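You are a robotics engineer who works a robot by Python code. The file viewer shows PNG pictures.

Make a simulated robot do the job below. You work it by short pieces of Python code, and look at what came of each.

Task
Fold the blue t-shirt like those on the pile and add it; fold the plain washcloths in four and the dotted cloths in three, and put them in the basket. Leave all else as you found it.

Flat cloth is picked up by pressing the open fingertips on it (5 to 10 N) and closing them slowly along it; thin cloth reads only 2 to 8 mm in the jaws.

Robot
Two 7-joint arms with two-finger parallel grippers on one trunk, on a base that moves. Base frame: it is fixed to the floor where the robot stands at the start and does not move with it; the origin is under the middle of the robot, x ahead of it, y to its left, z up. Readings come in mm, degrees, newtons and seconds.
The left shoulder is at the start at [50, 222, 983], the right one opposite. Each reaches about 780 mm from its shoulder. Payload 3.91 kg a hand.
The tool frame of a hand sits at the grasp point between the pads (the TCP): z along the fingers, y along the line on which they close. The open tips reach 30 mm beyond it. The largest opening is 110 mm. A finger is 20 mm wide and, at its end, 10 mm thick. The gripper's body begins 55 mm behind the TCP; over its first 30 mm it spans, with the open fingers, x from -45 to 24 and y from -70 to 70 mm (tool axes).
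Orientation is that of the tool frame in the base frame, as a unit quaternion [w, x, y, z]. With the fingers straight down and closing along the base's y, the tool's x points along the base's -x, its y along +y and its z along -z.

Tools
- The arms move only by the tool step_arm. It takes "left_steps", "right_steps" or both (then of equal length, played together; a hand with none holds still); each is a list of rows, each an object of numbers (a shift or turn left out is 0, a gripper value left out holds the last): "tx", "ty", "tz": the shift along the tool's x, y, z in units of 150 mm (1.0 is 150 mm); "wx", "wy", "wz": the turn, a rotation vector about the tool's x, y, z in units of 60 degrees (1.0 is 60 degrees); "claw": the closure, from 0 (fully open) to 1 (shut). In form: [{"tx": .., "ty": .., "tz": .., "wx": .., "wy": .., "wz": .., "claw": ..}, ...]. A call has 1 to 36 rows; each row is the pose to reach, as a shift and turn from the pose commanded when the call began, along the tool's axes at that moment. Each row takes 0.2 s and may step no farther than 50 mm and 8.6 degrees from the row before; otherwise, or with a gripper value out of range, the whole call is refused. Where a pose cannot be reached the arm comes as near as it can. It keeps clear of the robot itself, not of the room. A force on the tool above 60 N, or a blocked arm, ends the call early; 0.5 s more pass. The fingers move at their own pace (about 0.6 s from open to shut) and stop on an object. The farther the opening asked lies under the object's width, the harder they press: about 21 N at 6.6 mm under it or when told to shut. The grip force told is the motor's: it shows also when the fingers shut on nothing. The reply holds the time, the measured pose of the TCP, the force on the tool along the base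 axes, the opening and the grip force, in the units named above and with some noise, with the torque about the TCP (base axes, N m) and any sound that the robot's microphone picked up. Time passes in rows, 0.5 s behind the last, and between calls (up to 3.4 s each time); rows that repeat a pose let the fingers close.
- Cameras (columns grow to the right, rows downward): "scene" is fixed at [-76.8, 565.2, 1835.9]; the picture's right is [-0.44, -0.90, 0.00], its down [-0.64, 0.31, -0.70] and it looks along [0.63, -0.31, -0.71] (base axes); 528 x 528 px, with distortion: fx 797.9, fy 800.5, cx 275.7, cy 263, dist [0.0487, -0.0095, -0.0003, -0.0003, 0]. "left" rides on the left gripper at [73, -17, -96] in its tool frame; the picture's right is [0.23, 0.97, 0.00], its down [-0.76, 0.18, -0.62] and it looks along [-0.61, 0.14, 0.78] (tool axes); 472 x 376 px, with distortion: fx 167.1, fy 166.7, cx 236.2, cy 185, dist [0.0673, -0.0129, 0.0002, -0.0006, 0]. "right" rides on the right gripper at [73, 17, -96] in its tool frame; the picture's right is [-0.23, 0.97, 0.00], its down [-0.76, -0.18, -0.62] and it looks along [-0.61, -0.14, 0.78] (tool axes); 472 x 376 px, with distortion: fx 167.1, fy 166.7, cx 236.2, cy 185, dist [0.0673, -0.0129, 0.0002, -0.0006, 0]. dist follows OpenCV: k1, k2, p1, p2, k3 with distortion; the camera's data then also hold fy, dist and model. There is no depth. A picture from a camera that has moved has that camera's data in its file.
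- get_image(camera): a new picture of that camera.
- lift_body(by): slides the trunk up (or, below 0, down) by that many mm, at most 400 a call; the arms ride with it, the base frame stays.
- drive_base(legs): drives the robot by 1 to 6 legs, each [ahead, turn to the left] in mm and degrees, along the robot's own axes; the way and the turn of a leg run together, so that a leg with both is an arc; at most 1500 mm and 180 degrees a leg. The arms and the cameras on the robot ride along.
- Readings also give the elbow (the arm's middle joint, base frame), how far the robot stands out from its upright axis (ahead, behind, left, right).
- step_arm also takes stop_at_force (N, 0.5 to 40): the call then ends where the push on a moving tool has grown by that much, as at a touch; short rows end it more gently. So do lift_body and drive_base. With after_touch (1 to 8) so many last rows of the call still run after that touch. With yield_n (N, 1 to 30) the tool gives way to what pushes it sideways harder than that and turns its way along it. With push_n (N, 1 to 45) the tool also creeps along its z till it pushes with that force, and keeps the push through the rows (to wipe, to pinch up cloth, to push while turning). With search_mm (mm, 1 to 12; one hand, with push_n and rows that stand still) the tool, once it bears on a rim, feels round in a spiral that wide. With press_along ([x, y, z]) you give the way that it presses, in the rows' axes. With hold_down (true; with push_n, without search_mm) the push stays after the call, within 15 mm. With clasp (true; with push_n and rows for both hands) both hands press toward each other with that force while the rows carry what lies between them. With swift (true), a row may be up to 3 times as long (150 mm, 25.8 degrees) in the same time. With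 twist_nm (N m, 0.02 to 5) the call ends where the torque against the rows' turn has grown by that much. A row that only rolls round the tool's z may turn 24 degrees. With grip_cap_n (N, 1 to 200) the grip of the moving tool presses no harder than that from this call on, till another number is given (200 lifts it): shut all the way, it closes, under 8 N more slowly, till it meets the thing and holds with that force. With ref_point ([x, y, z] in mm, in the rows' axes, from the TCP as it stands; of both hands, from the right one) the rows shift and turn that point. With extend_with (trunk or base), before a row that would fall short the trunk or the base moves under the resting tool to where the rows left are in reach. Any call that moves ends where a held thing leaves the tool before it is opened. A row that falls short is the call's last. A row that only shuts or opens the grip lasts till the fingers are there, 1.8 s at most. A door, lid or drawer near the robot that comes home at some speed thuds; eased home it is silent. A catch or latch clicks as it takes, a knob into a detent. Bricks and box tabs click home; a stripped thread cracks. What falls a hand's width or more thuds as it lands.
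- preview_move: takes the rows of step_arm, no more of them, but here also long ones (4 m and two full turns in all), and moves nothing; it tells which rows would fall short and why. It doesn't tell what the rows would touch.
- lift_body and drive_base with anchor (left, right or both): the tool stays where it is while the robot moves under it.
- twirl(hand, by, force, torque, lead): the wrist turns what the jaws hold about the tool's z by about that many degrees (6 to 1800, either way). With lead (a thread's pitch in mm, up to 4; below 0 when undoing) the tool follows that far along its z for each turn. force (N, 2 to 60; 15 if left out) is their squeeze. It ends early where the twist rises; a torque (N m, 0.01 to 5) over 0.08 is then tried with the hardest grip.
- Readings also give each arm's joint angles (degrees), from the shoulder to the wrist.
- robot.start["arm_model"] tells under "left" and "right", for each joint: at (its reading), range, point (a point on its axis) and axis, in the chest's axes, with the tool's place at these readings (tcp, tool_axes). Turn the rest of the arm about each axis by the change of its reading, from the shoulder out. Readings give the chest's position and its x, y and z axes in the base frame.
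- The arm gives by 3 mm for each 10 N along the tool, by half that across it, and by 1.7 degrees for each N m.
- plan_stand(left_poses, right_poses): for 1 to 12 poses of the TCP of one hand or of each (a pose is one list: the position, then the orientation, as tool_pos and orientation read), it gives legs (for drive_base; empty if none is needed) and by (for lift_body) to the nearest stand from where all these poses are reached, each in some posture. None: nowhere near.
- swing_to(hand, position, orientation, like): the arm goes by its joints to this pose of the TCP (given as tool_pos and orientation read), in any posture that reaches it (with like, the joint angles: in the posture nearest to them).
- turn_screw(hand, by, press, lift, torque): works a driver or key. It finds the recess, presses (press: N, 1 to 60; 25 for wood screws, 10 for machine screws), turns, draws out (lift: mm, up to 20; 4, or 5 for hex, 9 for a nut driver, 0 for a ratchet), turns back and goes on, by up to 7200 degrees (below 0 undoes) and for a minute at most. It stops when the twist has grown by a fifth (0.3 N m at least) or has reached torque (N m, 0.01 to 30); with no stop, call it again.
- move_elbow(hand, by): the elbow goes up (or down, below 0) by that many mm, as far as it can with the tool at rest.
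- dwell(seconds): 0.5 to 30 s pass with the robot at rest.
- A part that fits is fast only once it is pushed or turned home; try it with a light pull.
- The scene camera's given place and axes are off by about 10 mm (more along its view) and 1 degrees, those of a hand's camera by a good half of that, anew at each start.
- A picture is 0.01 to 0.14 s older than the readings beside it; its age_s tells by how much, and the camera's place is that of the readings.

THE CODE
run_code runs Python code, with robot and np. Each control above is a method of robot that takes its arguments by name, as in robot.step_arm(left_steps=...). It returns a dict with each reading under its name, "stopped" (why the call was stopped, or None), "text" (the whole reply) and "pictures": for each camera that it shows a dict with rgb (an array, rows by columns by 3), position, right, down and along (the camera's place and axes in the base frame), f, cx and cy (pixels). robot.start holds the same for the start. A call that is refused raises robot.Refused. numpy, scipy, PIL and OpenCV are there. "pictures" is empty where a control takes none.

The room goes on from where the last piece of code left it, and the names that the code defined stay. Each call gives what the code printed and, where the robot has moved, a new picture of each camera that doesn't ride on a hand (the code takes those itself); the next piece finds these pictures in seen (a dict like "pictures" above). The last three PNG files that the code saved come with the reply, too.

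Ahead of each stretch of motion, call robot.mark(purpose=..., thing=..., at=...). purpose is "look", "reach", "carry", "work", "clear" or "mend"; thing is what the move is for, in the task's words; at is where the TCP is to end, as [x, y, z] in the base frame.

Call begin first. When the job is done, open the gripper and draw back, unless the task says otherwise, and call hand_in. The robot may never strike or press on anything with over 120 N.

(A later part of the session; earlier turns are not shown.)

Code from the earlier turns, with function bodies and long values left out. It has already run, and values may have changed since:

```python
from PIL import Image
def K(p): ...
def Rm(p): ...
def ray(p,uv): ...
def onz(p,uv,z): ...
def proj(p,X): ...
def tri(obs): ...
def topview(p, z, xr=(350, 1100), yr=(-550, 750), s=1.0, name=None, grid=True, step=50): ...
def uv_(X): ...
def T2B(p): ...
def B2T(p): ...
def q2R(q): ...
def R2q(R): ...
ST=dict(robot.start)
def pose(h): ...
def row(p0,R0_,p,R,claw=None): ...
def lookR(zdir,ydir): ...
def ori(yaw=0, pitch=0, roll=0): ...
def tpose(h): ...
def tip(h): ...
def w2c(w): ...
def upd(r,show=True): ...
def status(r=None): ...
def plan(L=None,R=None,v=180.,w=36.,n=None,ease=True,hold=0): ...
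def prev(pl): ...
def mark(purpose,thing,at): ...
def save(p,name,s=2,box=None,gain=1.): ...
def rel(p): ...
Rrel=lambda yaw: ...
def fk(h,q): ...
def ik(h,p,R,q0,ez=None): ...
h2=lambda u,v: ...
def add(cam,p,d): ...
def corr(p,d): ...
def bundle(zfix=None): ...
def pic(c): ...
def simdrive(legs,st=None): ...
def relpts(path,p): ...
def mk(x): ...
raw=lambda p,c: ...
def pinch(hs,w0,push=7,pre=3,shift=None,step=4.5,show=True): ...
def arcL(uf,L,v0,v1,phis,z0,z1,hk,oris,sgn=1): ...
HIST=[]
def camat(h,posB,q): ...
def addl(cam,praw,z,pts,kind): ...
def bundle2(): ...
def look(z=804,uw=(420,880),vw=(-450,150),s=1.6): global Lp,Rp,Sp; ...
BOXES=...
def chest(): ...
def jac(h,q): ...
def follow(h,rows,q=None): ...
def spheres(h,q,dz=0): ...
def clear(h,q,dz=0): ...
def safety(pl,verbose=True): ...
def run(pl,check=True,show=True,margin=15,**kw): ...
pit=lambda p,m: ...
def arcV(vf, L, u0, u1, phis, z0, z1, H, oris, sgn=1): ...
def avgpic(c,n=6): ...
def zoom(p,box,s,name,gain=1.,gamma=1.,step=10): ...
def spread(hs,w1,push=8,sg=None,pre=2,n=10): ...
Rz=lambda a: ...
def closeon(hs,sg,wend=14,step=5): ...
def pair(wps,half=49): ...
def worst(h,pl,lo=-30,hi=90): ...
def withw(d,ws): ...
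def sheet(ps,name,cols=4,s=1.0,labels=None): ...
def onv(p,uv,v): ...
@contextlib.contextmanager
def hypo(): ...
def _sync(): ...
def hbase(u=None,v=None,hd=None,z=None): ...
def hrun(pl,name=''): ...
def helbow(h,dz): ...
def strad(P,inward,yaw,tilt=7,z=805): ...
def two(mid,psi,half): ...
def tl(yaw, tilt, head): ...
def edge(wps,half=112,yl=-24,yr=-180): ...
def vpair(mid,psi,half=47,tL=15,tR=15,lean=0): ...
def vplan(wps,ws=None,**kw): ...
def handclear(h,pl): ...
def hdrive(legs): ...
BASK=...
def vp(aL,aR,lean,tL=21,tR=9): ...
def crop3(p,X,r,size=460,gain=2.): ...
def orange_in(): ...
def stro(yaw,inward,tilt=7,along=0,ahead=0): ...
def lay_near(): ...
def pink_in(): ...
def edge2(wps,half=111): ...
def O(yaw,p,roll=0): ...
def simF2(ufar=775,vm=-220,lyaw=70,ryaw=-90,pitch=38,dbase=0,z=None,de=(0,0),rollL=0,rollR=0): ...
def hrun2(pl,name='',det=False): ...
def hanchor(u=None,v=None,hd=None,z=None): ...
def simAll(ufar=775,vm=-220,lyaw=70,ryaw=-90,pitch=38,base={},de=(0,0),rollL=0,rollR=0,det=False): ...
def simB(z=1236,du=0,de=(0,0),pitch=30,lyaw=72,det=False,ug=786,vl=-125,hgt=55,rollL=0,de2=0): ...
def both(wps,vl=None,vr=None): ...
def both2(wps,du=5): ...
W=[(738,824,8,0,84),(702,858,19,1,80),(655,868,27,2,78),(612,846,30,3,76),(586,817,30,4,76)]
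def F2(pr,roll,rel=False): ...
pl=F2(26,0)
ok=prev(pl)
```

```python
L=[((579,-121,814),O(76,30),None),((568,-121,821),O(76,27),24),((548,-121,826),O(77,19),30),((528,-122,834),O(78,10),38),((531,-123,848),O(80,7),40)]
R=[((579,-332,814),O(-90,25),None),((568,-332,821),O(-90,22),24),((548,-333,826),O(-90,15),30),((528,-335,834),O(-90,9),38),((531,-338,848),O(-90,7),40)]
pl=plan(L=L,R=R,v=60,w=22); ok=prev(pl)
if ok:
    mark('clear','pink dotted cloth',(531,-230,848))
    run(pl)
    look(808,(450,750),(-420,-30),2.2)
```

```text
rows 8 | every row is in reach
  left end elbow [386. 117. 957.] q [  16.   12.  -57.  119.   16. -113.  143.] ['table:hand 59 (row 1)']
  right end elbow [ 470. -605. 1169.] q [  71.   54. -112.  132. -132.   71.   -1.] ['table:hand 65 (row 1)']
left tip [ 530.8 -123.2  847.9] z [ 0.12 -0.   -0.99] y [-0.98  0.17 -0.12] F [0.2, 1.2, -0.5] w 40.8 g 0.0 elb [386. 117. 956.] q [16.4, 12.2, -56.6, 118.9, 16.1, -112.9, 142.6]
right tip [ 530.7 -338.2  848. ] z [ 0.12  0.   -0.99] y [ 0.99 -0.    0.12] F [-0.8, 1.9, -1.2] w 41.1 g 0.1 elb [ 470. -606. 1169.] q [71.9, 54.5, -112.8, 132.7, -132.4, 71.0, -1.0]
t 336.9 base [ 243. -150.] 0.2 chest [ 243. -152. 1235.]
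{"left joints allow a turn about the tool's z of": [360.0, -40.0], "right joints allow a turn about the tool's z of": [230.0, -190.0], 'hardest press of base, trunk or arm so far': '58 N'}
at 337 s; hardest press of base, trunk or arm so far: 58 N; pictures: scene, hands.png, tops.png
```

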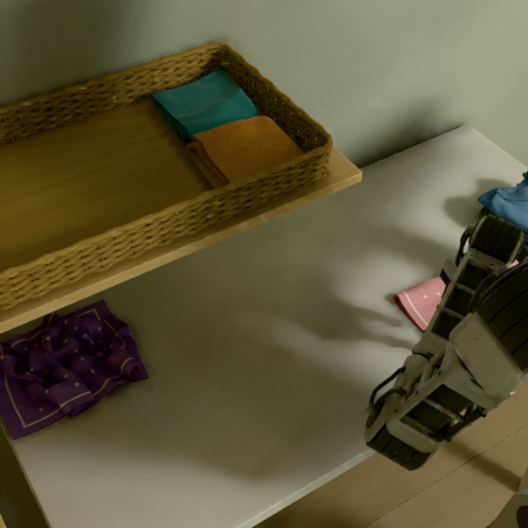

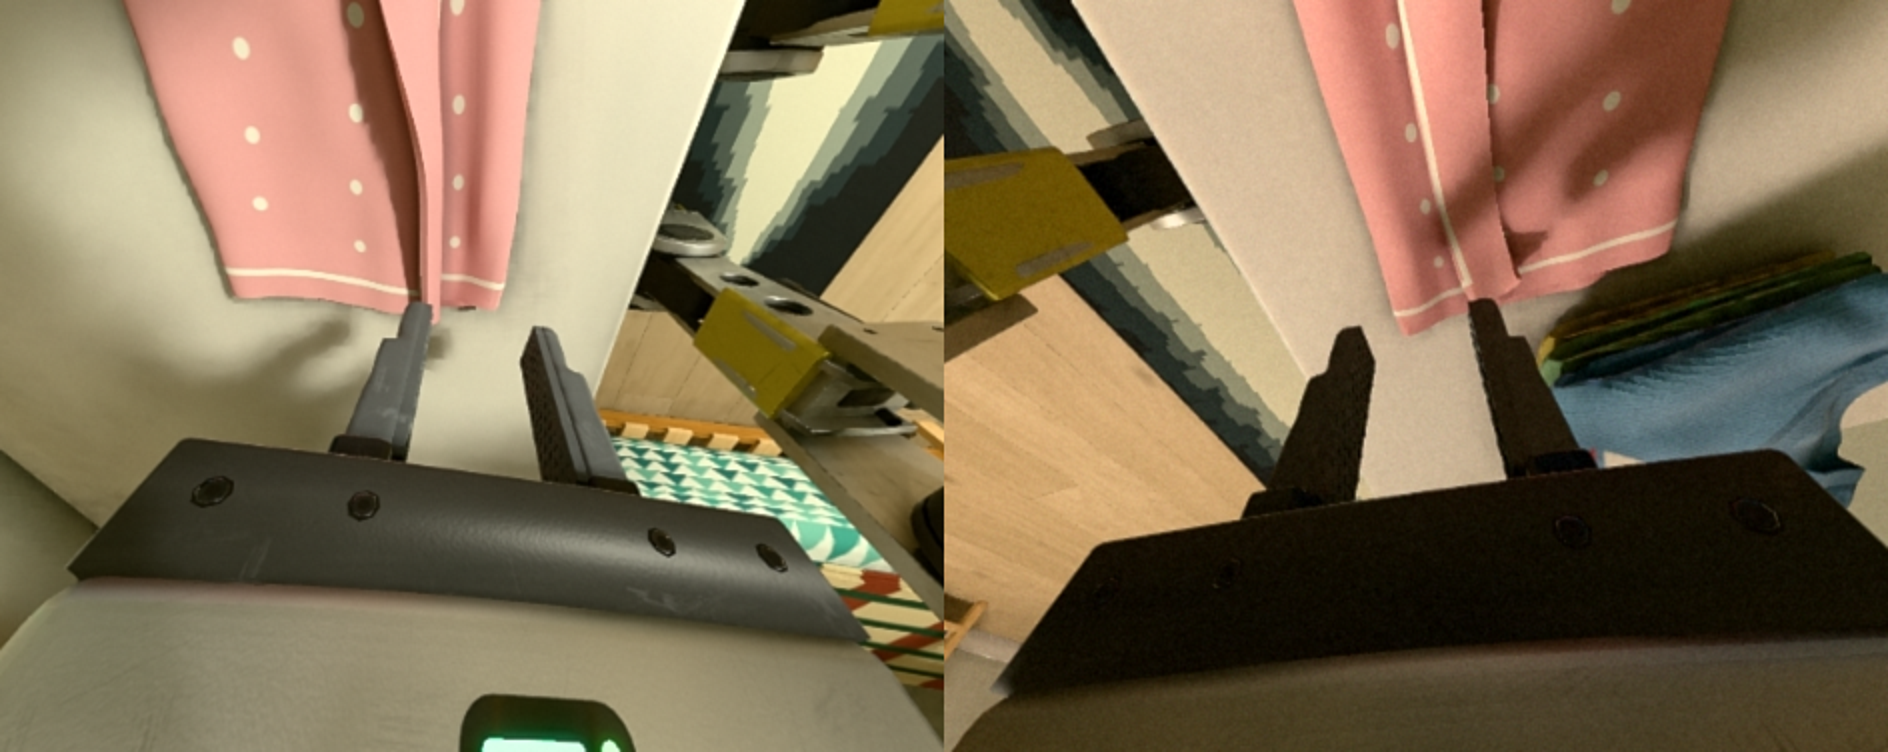

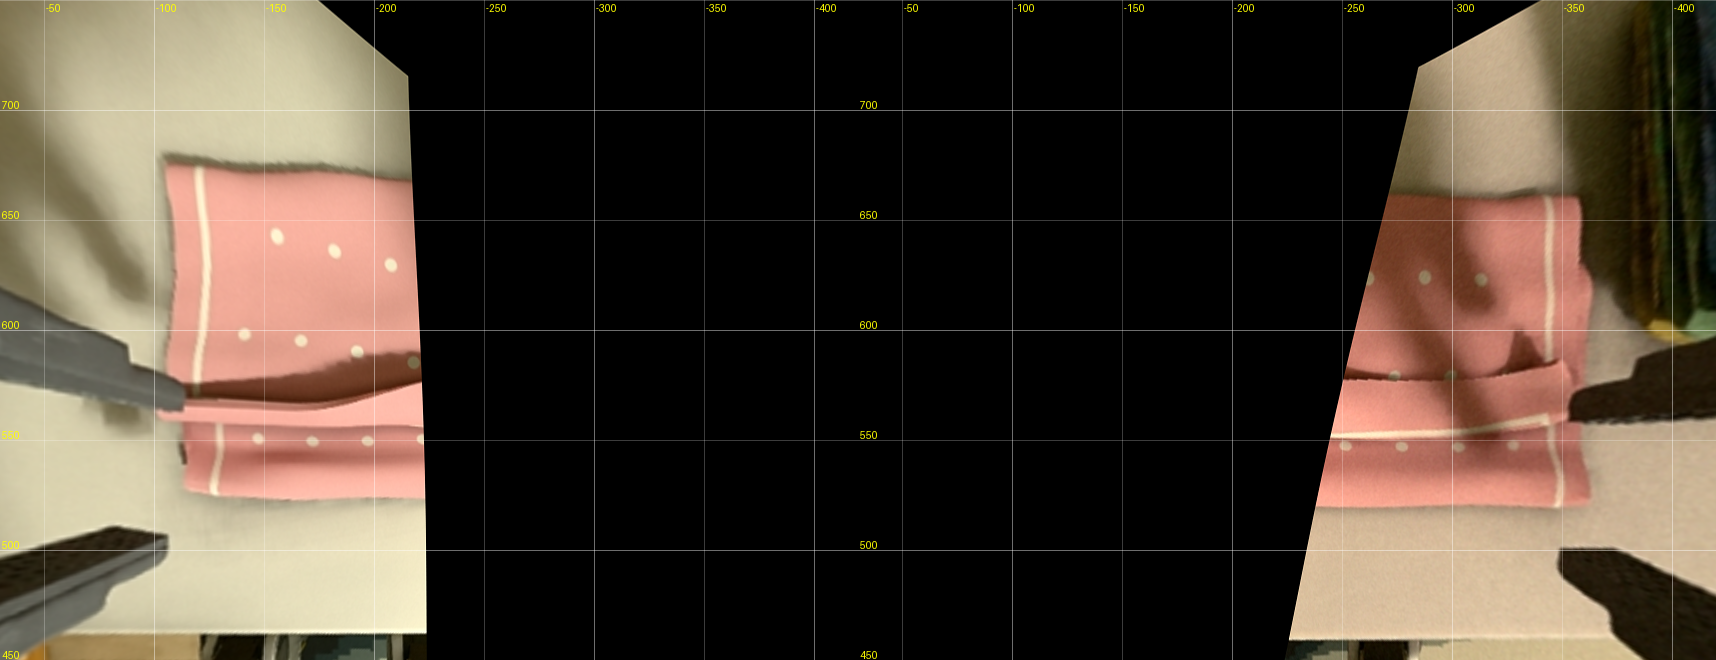

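```python
La=avgpic('left');Ra=avgpic('right')
zoom(La,(150,0,290,180),6,'z2.png')
zoom(Ra,(180,0,320,180),6,'z3.png',gain=1.2)
print(La['position'],B2T(La['position']),B2T(Ra['position']))
```

```text
[ 524.74480332 -198.21870156  971.32986406] [ 495.30487246 -263.28852155  971.32986406] [ 492.93593183 -333.03211057  966.22162582]
at 337 s; hardest press of base, trunk or arm so far: 58 N; pictures: z2.png, z3.png
```

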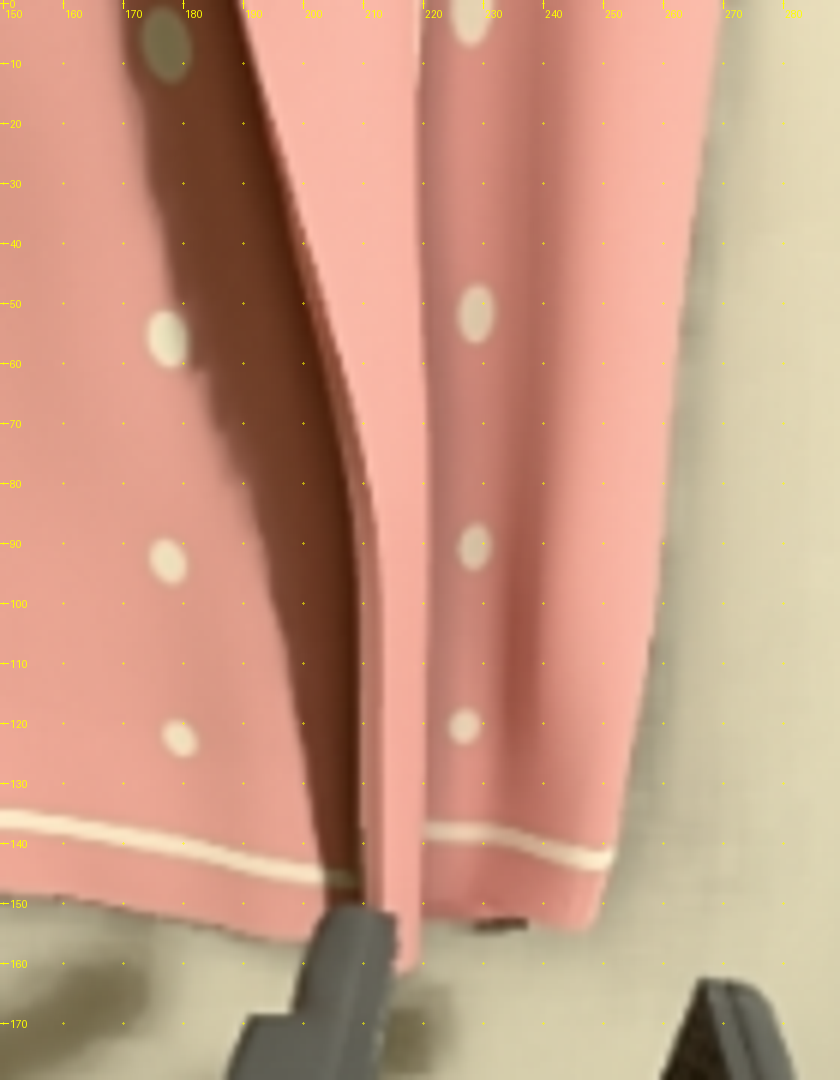

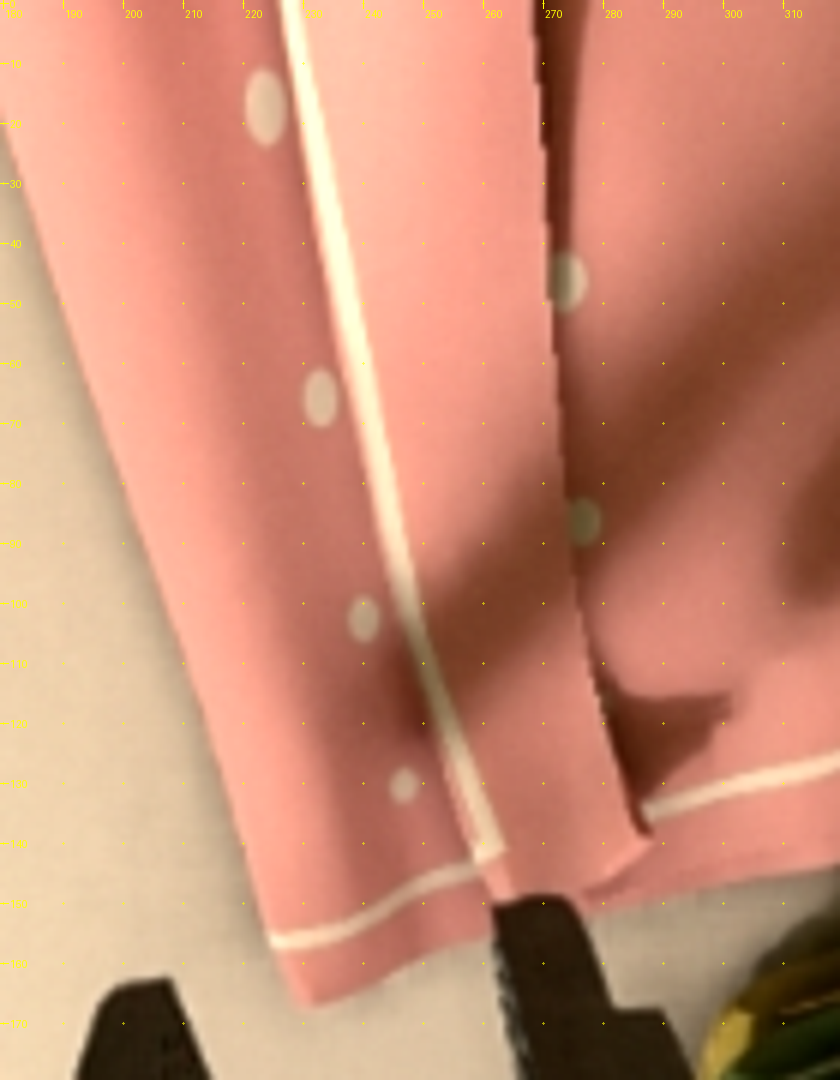

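```python
mark('mend','pink dotted cloth',(530,-230,828))
L=[((575,-127,848),O(80,3),10),((598,-127,830),O(82,0),2),((597,-127,806),None,2),((566,-127,805.5),None,2),((548,-127,815),None,2),((532,-127,828),None,2),((536,-126,842),O(82,5),40)]
R=[((580,-336,848),O(-90,3),10),((606,-336,830),O(-90,0),2),((603,-336,807),None,2),((563,-336,806.5),None,2),((545,-336,816),None,2),((529,-336,828),None,2),((534,-340,842),O(-90,5),40)]
pl=plan(L=L,R=R,v=80,w=22); ok=prev(pl)
if ok:
    run(pl)
    look(808,(450,750),(-420,-30),2.2)
```

```text
rows 14 | every row is in reach
  left end elbow [388. 109. 955.] q [  17.   11.  -55.  116.   17. -113.  143.] []
  right end elbow [ 473. -604. 1170.] q [  72.   54. -113.  130. -129.   70.   -4.] []
left tip [ 535.9 -126.2  841.8] z [ 0.08  0.   -1.  ] y [-0.99  0.14 -0.08] F [1.1, 0.9, -0.6] w 40.0 g 0.0 elb [388. 110. 956.] q [16.7, 10.7, -55.1, 115.6, 17.3, -112.8, 143.2]
right tip [ 534.9 -340.1  841.9] z [ 0.09 -0.   -1.  ] y [1.   0.   0.09] F [-0.6, 1.6, -1.1] w 39.9 g 0.0 elb [ 472. -604. 1169.] q [71.8, 53.9, -112.3, 129.8, -129.1, 69.9, -4.0]
t 340.1 base [ 243. -150.] 0.2 chest [ 243. -152. 1236.]
{"left joints allow a turn about the tool's z of": [360.0, -40.0], "right joints allow a turn about the tool's z of": [190.0, -180.0], 'hardest press of base, trunk or arm so far': '58 N'}
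at 340 s; hardest press of base, trunk or arm so far: 58 N; pictures: scene, hands.png, tops.png
```

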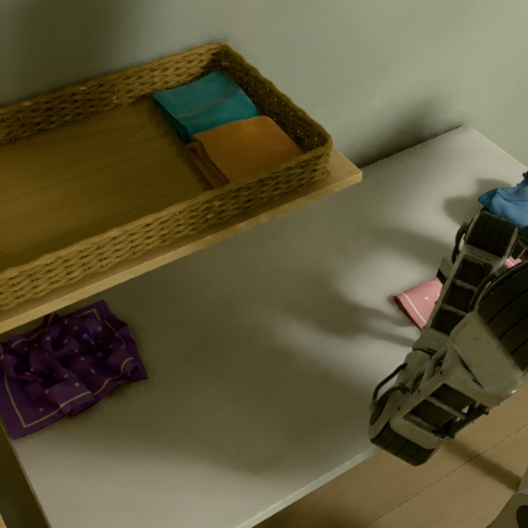

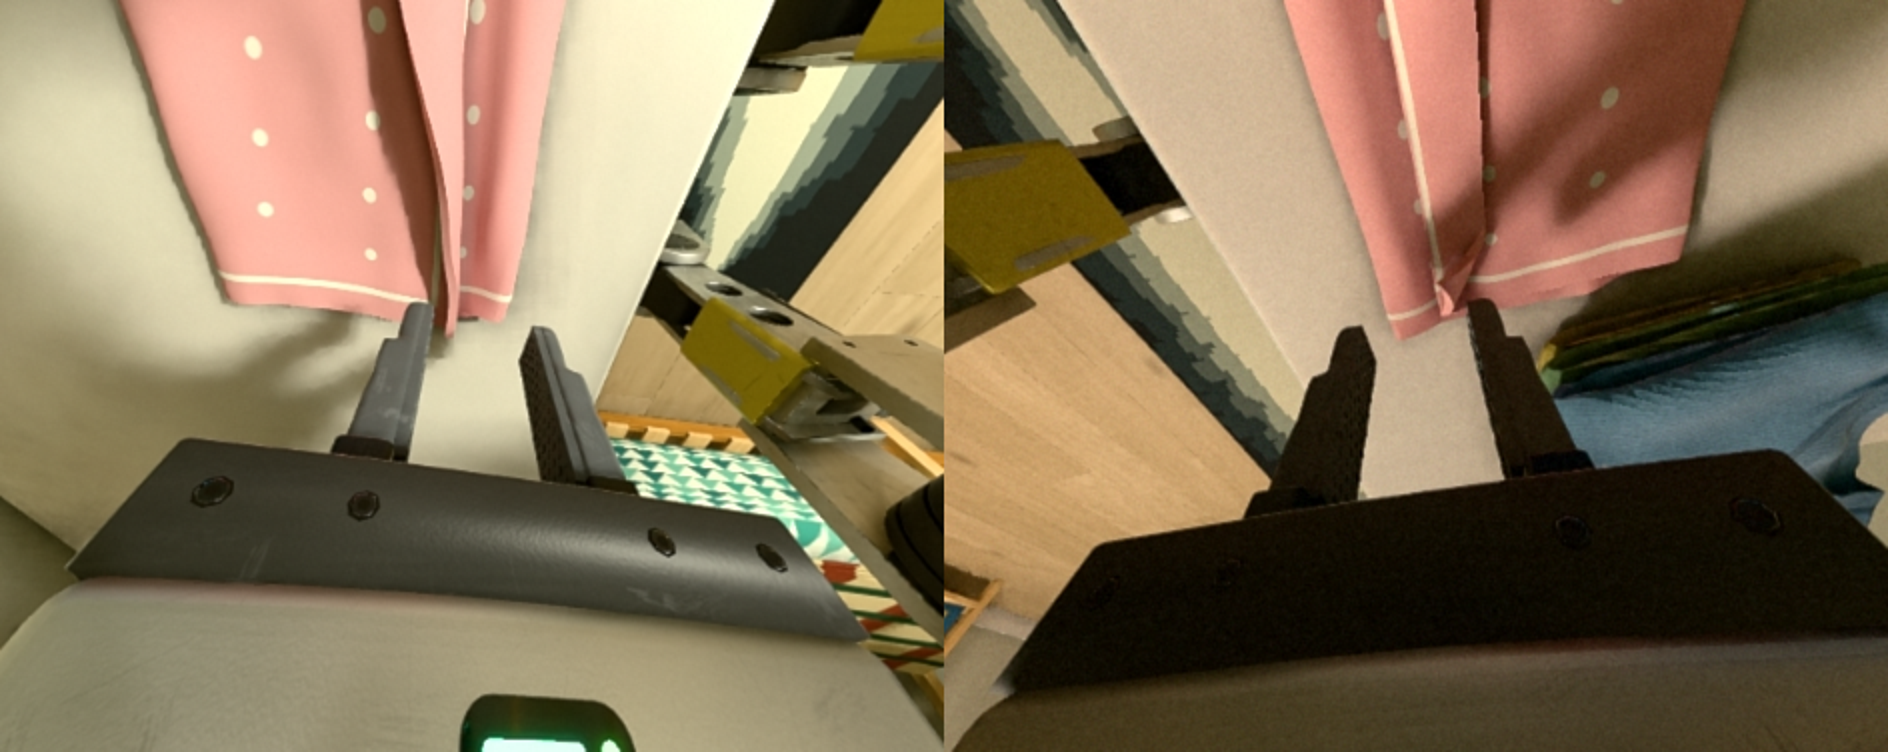

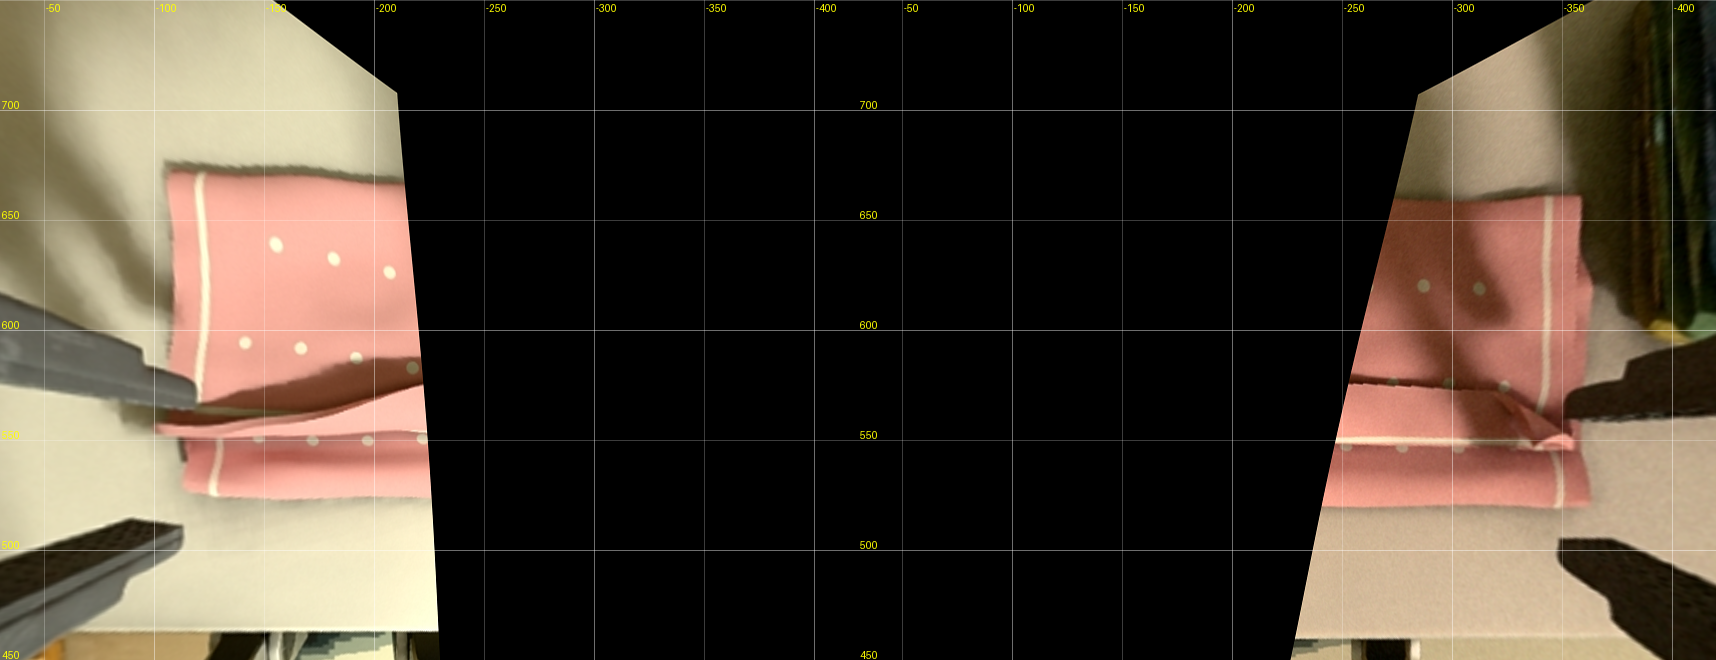

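```python
La=avgpic('left');Ra=avgpic('right')
zoom(La,(170,60,290,180),7,'z2.png')
zoom(Ra,(200,80,300,180),9,'z3.png',gain=1.2)
```

```text
at 340 s; hardest press of base, trunk or arm so far: 58 N; pictures: z2.png, z3.png
```

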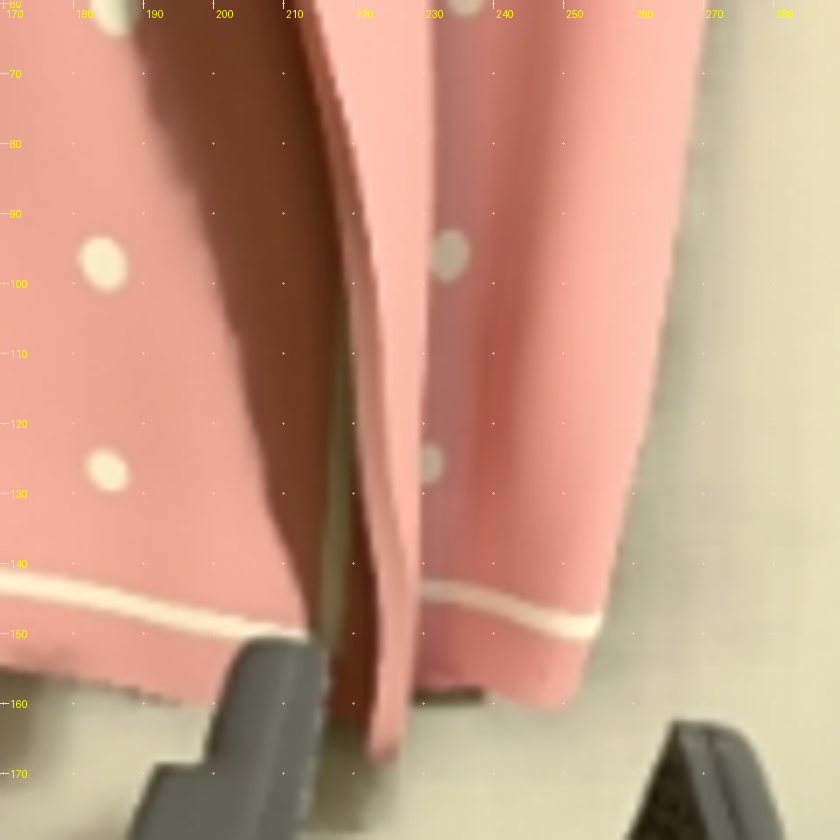

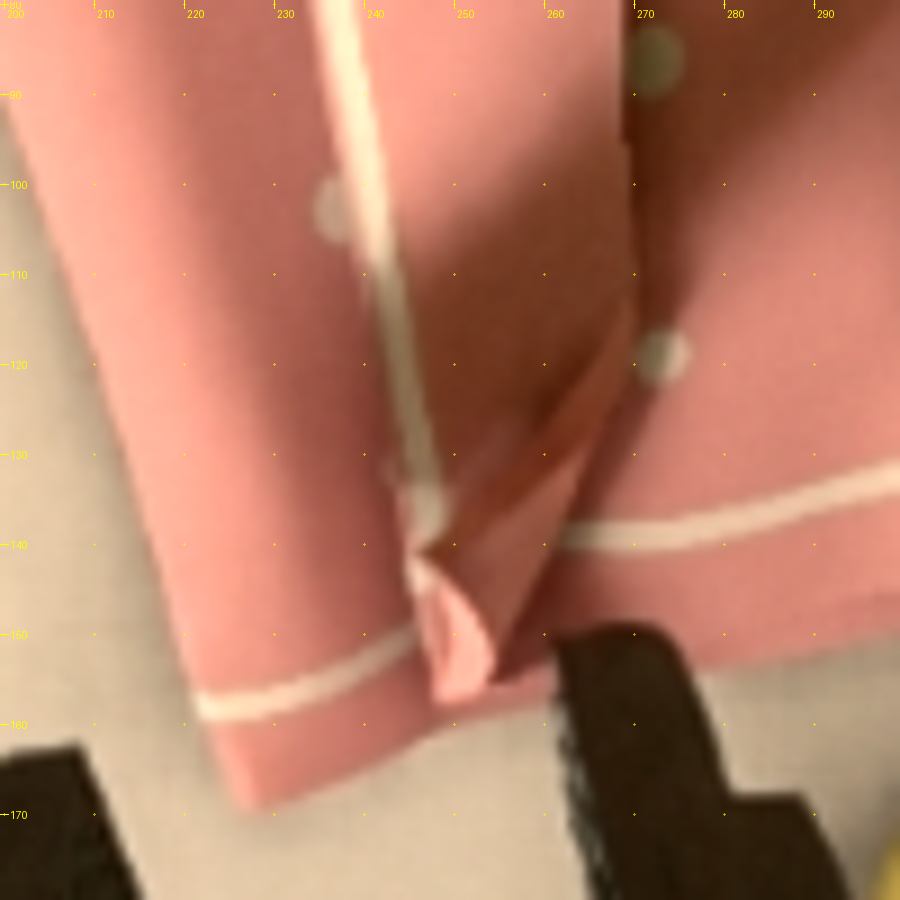

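```python
print({k:v for k,v in ST.items() if 'stand' in k or 'out' in k})
L=[((580,-126,850),O(82,2),44),((645,-125,838),O(84,-5),44)]
R=[((580,-339,850),O(-90,2),38),((645,-338,838),O(-90,-5),36)]
pl=plan(L=L,R=R,v=150); ok=prev(pl); print(worst('left',pl,hi=50))
if ok:
    mark('reach','pink dotted cloth',(650,-232,803))
    run(pl)
    look(810,(480,750),(-420,-30),2.2)
```

```text
{'stands out': [340.0, 290.0, 330.0, 520.0], "right joints allow a turn about the tool's z of": [190.0, -180.0], "left joints allow a turn about the tool's z of": [360.0, -40.0]}
rows 5 | every row is in reach
[128, 101, 72, 44, 38]
  left end elbow [464.  72. 991.] q [  32.    3.  -44.   86.   29. -110.  132.] ['shelf:fore 61 (row 5)']
  right end elbow [ 521. -558. 1176.] q [  77.   42. -107.   98. -100.   69.  -31.] []
left tip [ 645.7 -125.   839.1] z [-0.08  0.01 -1.  ] y [-0.99  0.1   0.08] F [0.6, 2.0, -0.8] w 44.0 g 0.0 elb [464.  72. 992.] q [32.4, 2.9, -44.4, 85.9, 28.6, -110.4, 131.5]
right tip [ 645.2 -337.6  837.4] z [-0.09  0.01 -1.  ] y [ 1.    0.   -0.09] F [-0.7, 1.1, 1.1] w 36.9 g 0.1 elb [ 520. -559. 1175.] q [76.3, 41.9, -106.2, 98.0, -99.5, 69.1, -31.4]
t 341.5 base [ 242. -150.] 0.2 chest [ 243. -152. 1236.]
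{"left joints allow a turn about the tool's z of": [330.0, -50.0], "right joints allow a turn about the tool's z of": [200.0, -140.0], 'hardest press of base, trunk or arm so far': '58 N'}
at 342 s; hardest press of base, trunk or arm so far: 58 N; pictures: scene, hands.png, tops.png
```

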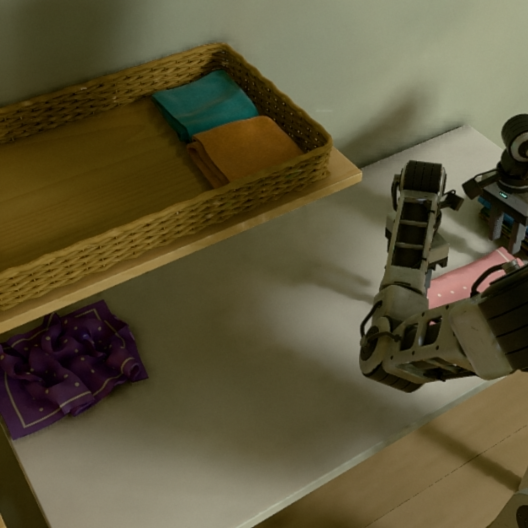

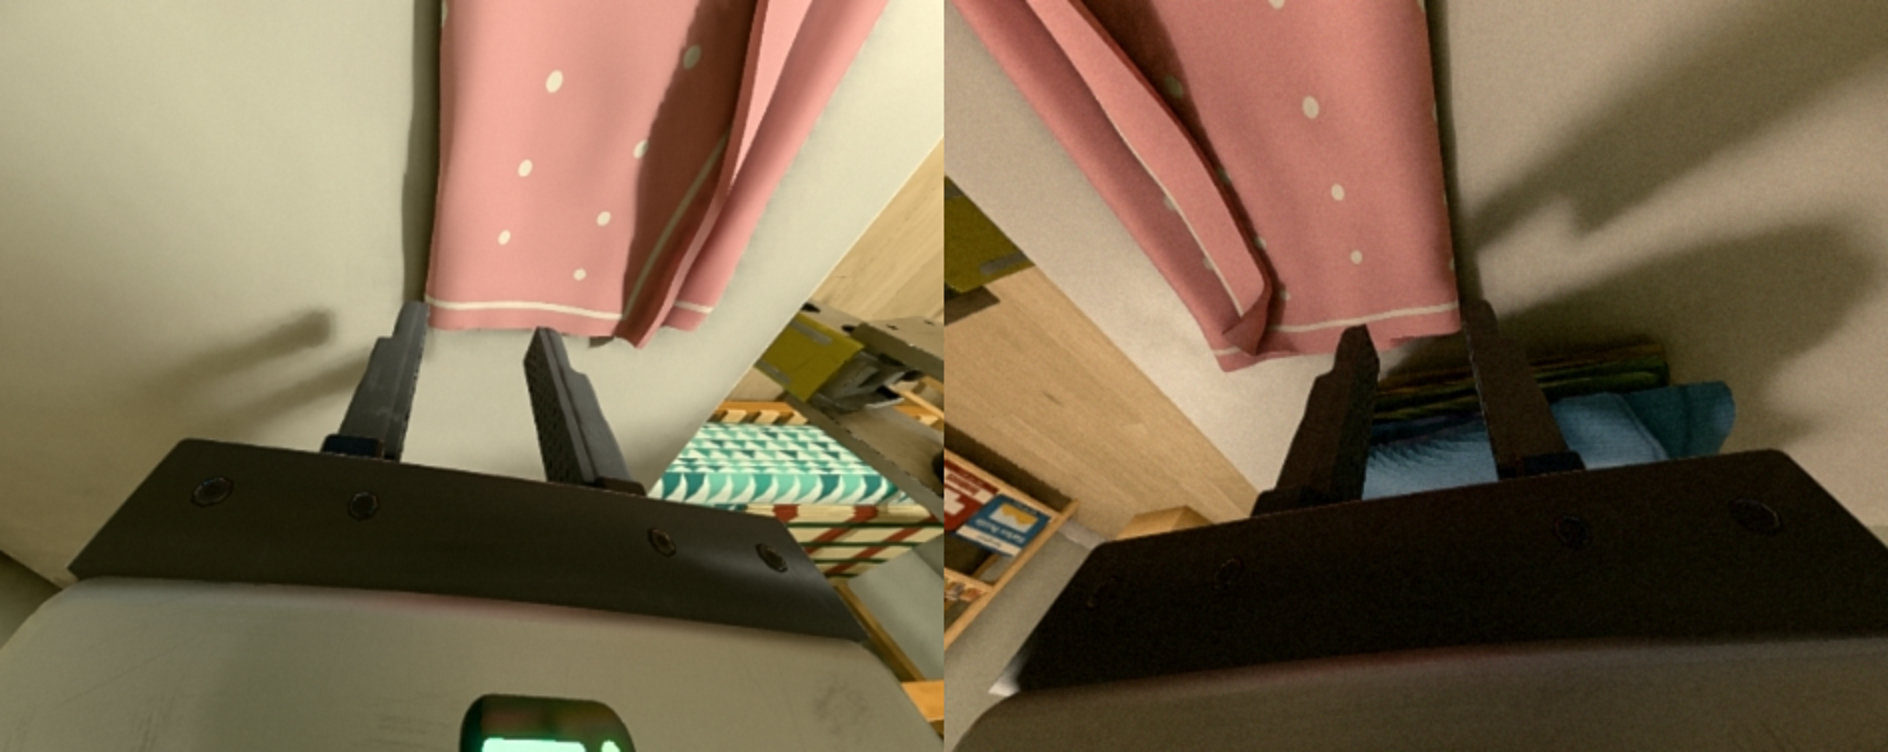

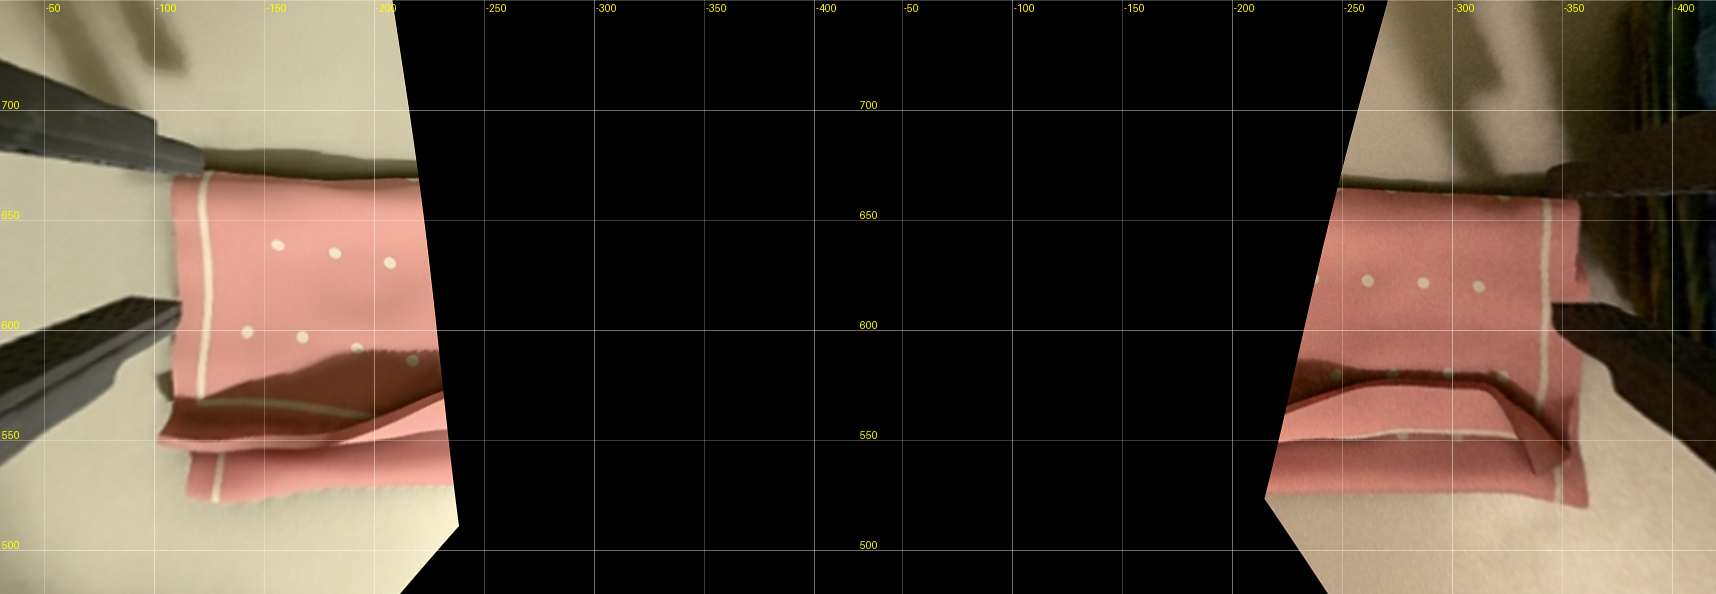

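```python
pl=plan(L=[((651,-126,822),O(86,-5),43),((652.5,-126,803.5),O(86,-5),43)],R=[((647,-339,822),O(-90,-6),35),((647,-339,803.5),O(-90,-6),35)],v=70)
run(pl,show=False)
pinch(['left','right'],{'left':43,'right':35},push=6,pre=2)
look(810,(480,750),(-420,-30),2.2)
```

```text
left end elbow [460.  68. 989.] q [  32.    2.  -45.   79.   27. -104.  131.] ['shelf:fore 63 (row 1)']
  right end elbow [ 524. -547. 1158.] q [  73.   39. -107.   92. -100.   66.  -33.] []
left tip [ 652.1 -126.6  802.7] z [-0.08 -0.01 -1.  ] y [-0.99  0.07  0.08] F [0.7, 2.2, 5.0] w 4.1 g 21.0 elb [458.  67. 988.] q [31.0, 2.2, -44.4, 79.3, 26.8, -103.5, 130.2]
right tip [ 647.1 -338.7  803.1] z [-0.1  -0.01 -0.99] y [ 0.99 -0.   -0.1 ] F [1.7, 0.9, 7.0] w 10.4 g 21.1 elb [ 524. -547. 1157.] q [72.5, 39.0, -107.1, 92.3, -101.1, 66.5, -32.8]
t 346.3 base [ 243. -150.] 0.2 chest [ 242. -152. 1236.]
{"left joints allow a turn about the tool's z of": [320.0, -50.0], "right joints allow a turn about the tool's z of": [210.0, -140.0], 'hardest press of base, trunk or arm so far': '58 N'}
at 346 s; hardest press of base, trunk or arm so far: 58 N; pictures: scene, hands.png, tops.png
```

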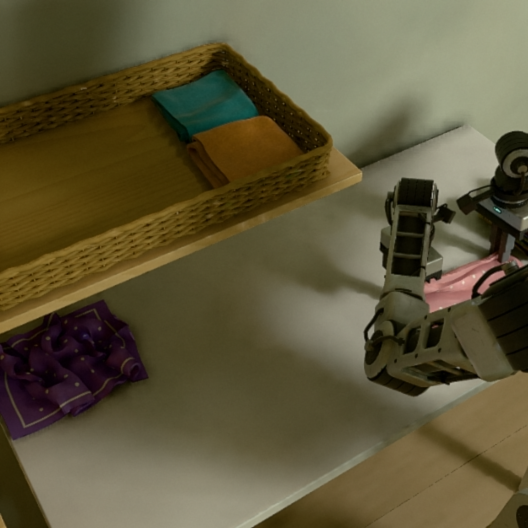

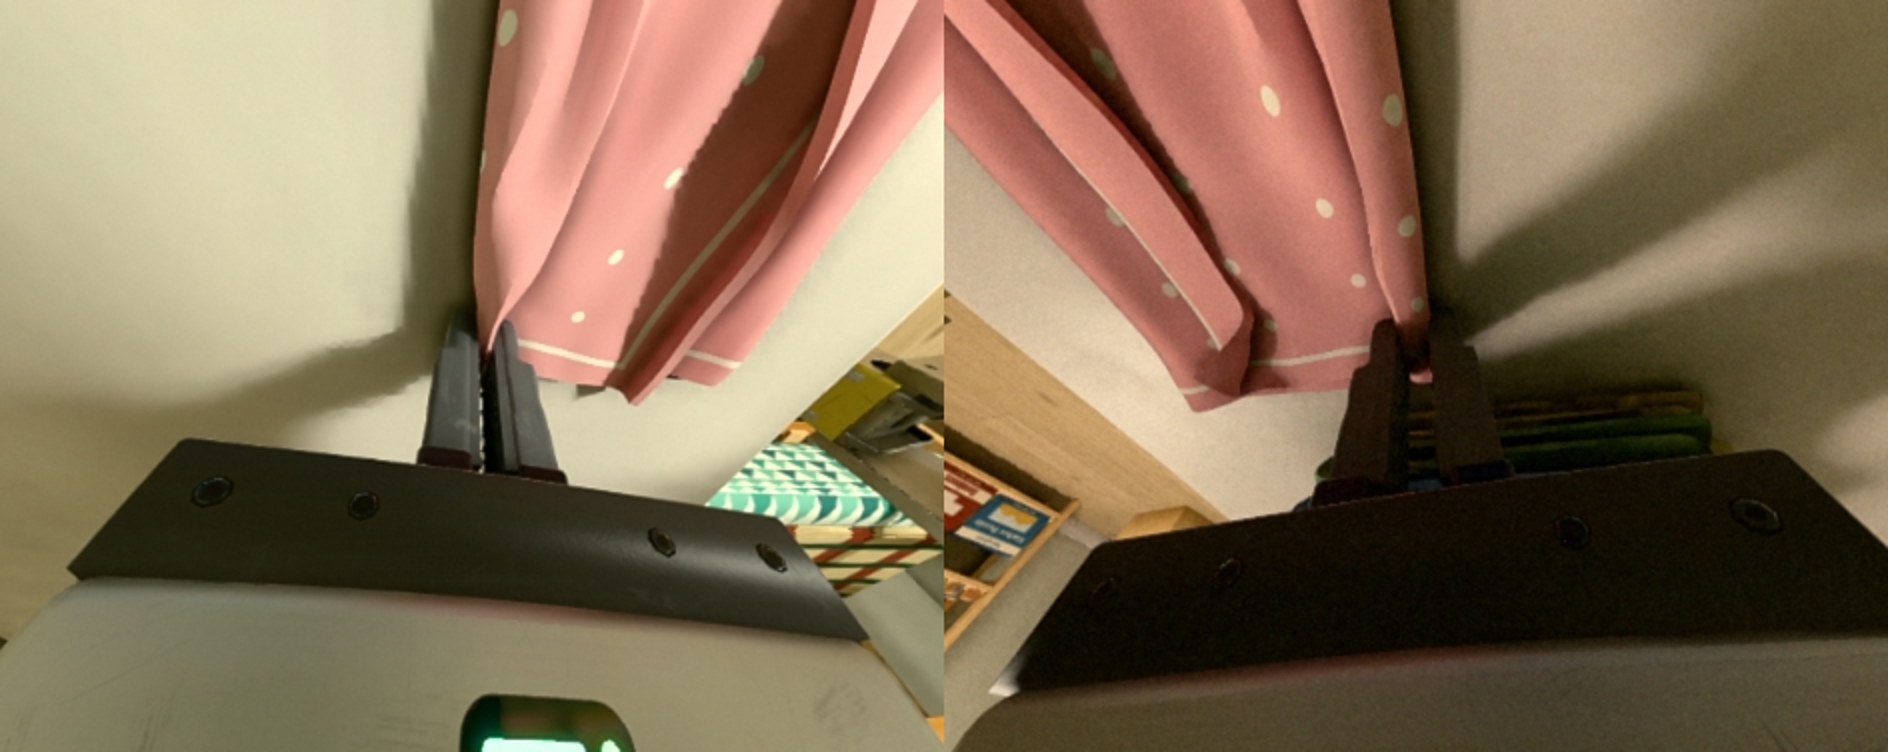

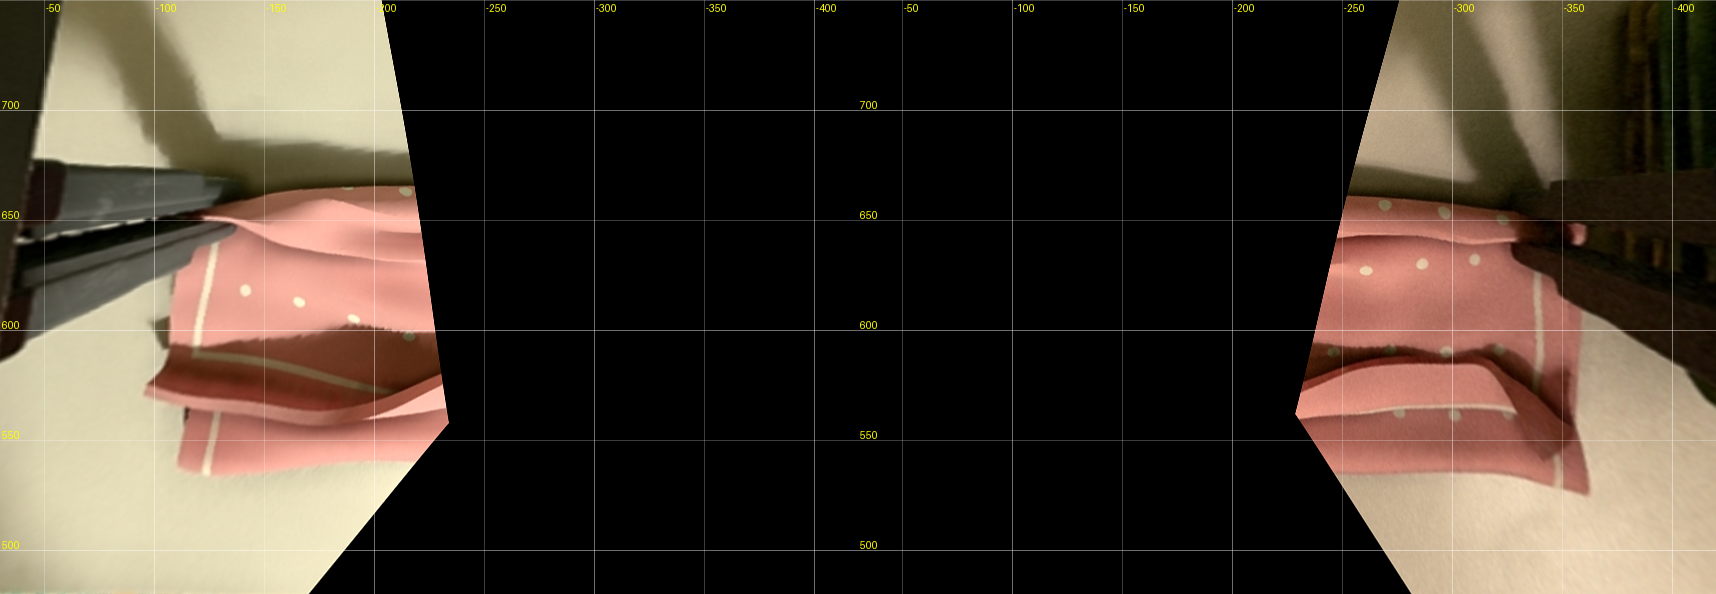

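```python
BED=([-900,620,0],[1000,1600,1900])
def sweep(legs,n=8):
    """least clearance of the arms on a drive; moves the hypothetical base"""
    out={}
    P=simdrive(legs); bx=dict(BOXES); bx['bed']=BED; bx.update({'b'+k:v for k,v in BASK.items()})
    P=[P[i] for i in np.unique(np.linspace(0,len(P)-1,25).astype(int))]
    for x,y,hd in P:
        hbase(x,y,hd)
        for h in('left','right'):
            S,_,_=spheres(h,ST[h+'_joint angles']); S=S+[('tip',tip(h),25)]
            for b,(lo,hi) in bx.items():
                d,nm=min((np.linalg.norm(np.maximum(0,np.maximum(np.array(lo)-c,c-np.array(hi))))-r,nm) for nm,c,r in S)
                if d<out.get(b,(1e9,))[0]: out[b]=(round(d),h,nm)
    print('  path',[tuple(np.round(p)) for p in P[::3]],'end',np.round(P[-1])); print('  ',{k:v for k,v in out.items() if v[0]<120})
def pair(wps,half=106.5):
    """(u,v,z,pitch,left yaw,right yaw[,opening])"""
    return dict(L=[((w[0],w[1]+half,w[2]),O(w[4],w[3]),(list(w)+[None])[6]) for w in wps],R=[((w[0],w[1]-half,w[2]),O(w[5],w[3]),(list(w)+[None])[6]) for w in wps])
UPC=[(625,-233,850,-2,84,-90),(605,-232,940,6,80,-90),(620,-215,1100,16,76,-90),(640,-190,1270,28,74,-90)]
with hypo():
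    print(hrun2(plan(**pair(UPC)),det=False),[np.round(ST[h+'_joint angles']) for h in('left','right')],[clear(h,ST[h+'_joint angles'])[1].round() for h in('left','right')])
    legs=[[-130,55],[260,8],[130,-57]]
    sweep(legs)
    print(tip('left'),tip('right'))
```

```text
{'left': (0, 1, 6, 44), 'right': (0, 12, 4, 225)} [array([ 111.,   25.,  -65.,  110.,   91., -113.,  158.]), array([123.,  43., -79., 116., -80., 102., -15.])] [array([ 549.,  178., 1343.]), array([ 483., -563., 1366.])]
  path [(np.float64(242.0), np.float64(-152.0), np.float64(0.0)), (np.float64(198.0), np.float64(-160.0), np.float64(19.0)), (np.float64(153.0), np.float64(-186.0), np.float64(41.0)), (np.float64(146.0), np.float64(-189.0), np.float64(56.0)), (np.float64(202.0), np.float64(-101.0), np.float64(59.0)), (np.float64(247.0), np.float64(-22.0), np.float64(62.0)), (np.float64(283.0), np.float64(40.0), np.float64(49.0)), (np.float64(318.0), np.float64(68.0), np.float64(29.0)), (np.float64(368.0), np.float64(84.0), np.float64(6.0))] end [368.  84.   6.]
   {'basketfront': (55, 'left', 'tip'), 'bed': (51, 'left', 'elbow'), 'bfront': (64, 'left', 'tip'), 'bright': (65, 'right', 'tip')}
[ 755.80178274  193.34317487 1269.60610507] [ 778.31300024  -18.34520167 1270.03179753]
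at 346 s; hardest press of base, trunk or arm so far: 58 N; pictures: none, as the robot has not moved
```

```python
print(robot.start.get('stands out'), robot.start['text'][:1500])
# hand pictures that show the base
for i,H in enumerate(HIST[-14:]): print(len(HIST)-14+i,H['t'],end='; ')
H=[h for h in HIST if abs(h['t']-297.9)<.5][0]
a=np.hstack([np.array(topview(H[c],60,(0,700),(-550,250),1.1)) for c in('left','right')]); Image.fromarray(a).save('z.png')
```

```text
[450.0, 290.0, 540.0, 330.0] t: 0.0
left_tool_pos: [372.3, 387.9, 988.7]
left_orientation: [0.0, 0.0, 1.0, 0.001]
left_wrist_force: [0.0, 0.0, 0.0]
left_moment: [0.0, 0.0, 0.0]
left_grip_width: 110.0
left_gripper_force: 0.1
left_joint angles: [-8.8, 124.2, 20.5, 98.8, 124.8, -93.2, 18.7]
left_elbow: [95.0, 464.0, 1151.0]
right_tool_pos: [403.8, -2.3, 942.6]
right_orientation: [0.001, 0.001, 1.0, 0.0]
right_wrist_force: [0.0, 0.0, 0.0]
right_moment: [0.0, 0.0, 0.0]
right_grip_width: 110.0
right_gripper_force: 0.0
right_joint angles: [110.3, 14.2, -86.7, 90.0, -70.2, 98.0, -102.2]
right_elbow: [325.0, -276.0, 1086.0]
trunk travel left (down, up): [-225.0, 258.0]
robot x, y, heading: [-2.3, -3.3, -0.1]
stands out: [450.0, 290.0, 540.0, 330.0]
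chest position: [0.0, 0.0, 982.8]
chest axes: [[1.0, 0.0, 0.0], [0.0, 1.0, 0.0], [0.0, 0.0, 1.0]]
84 301.2; 85 304.8; 86 306.5; 87 316.5; 88 319.1; 89 323.8; 90 326.4; 91 328.3; 92 331.5; 93 334.6; 94 336.9; 95 340.1; 96 341.5; 97 346.3;
at 346 s; hardest press of base, trunk or arm so far: 58 N; pictures: z.png
```

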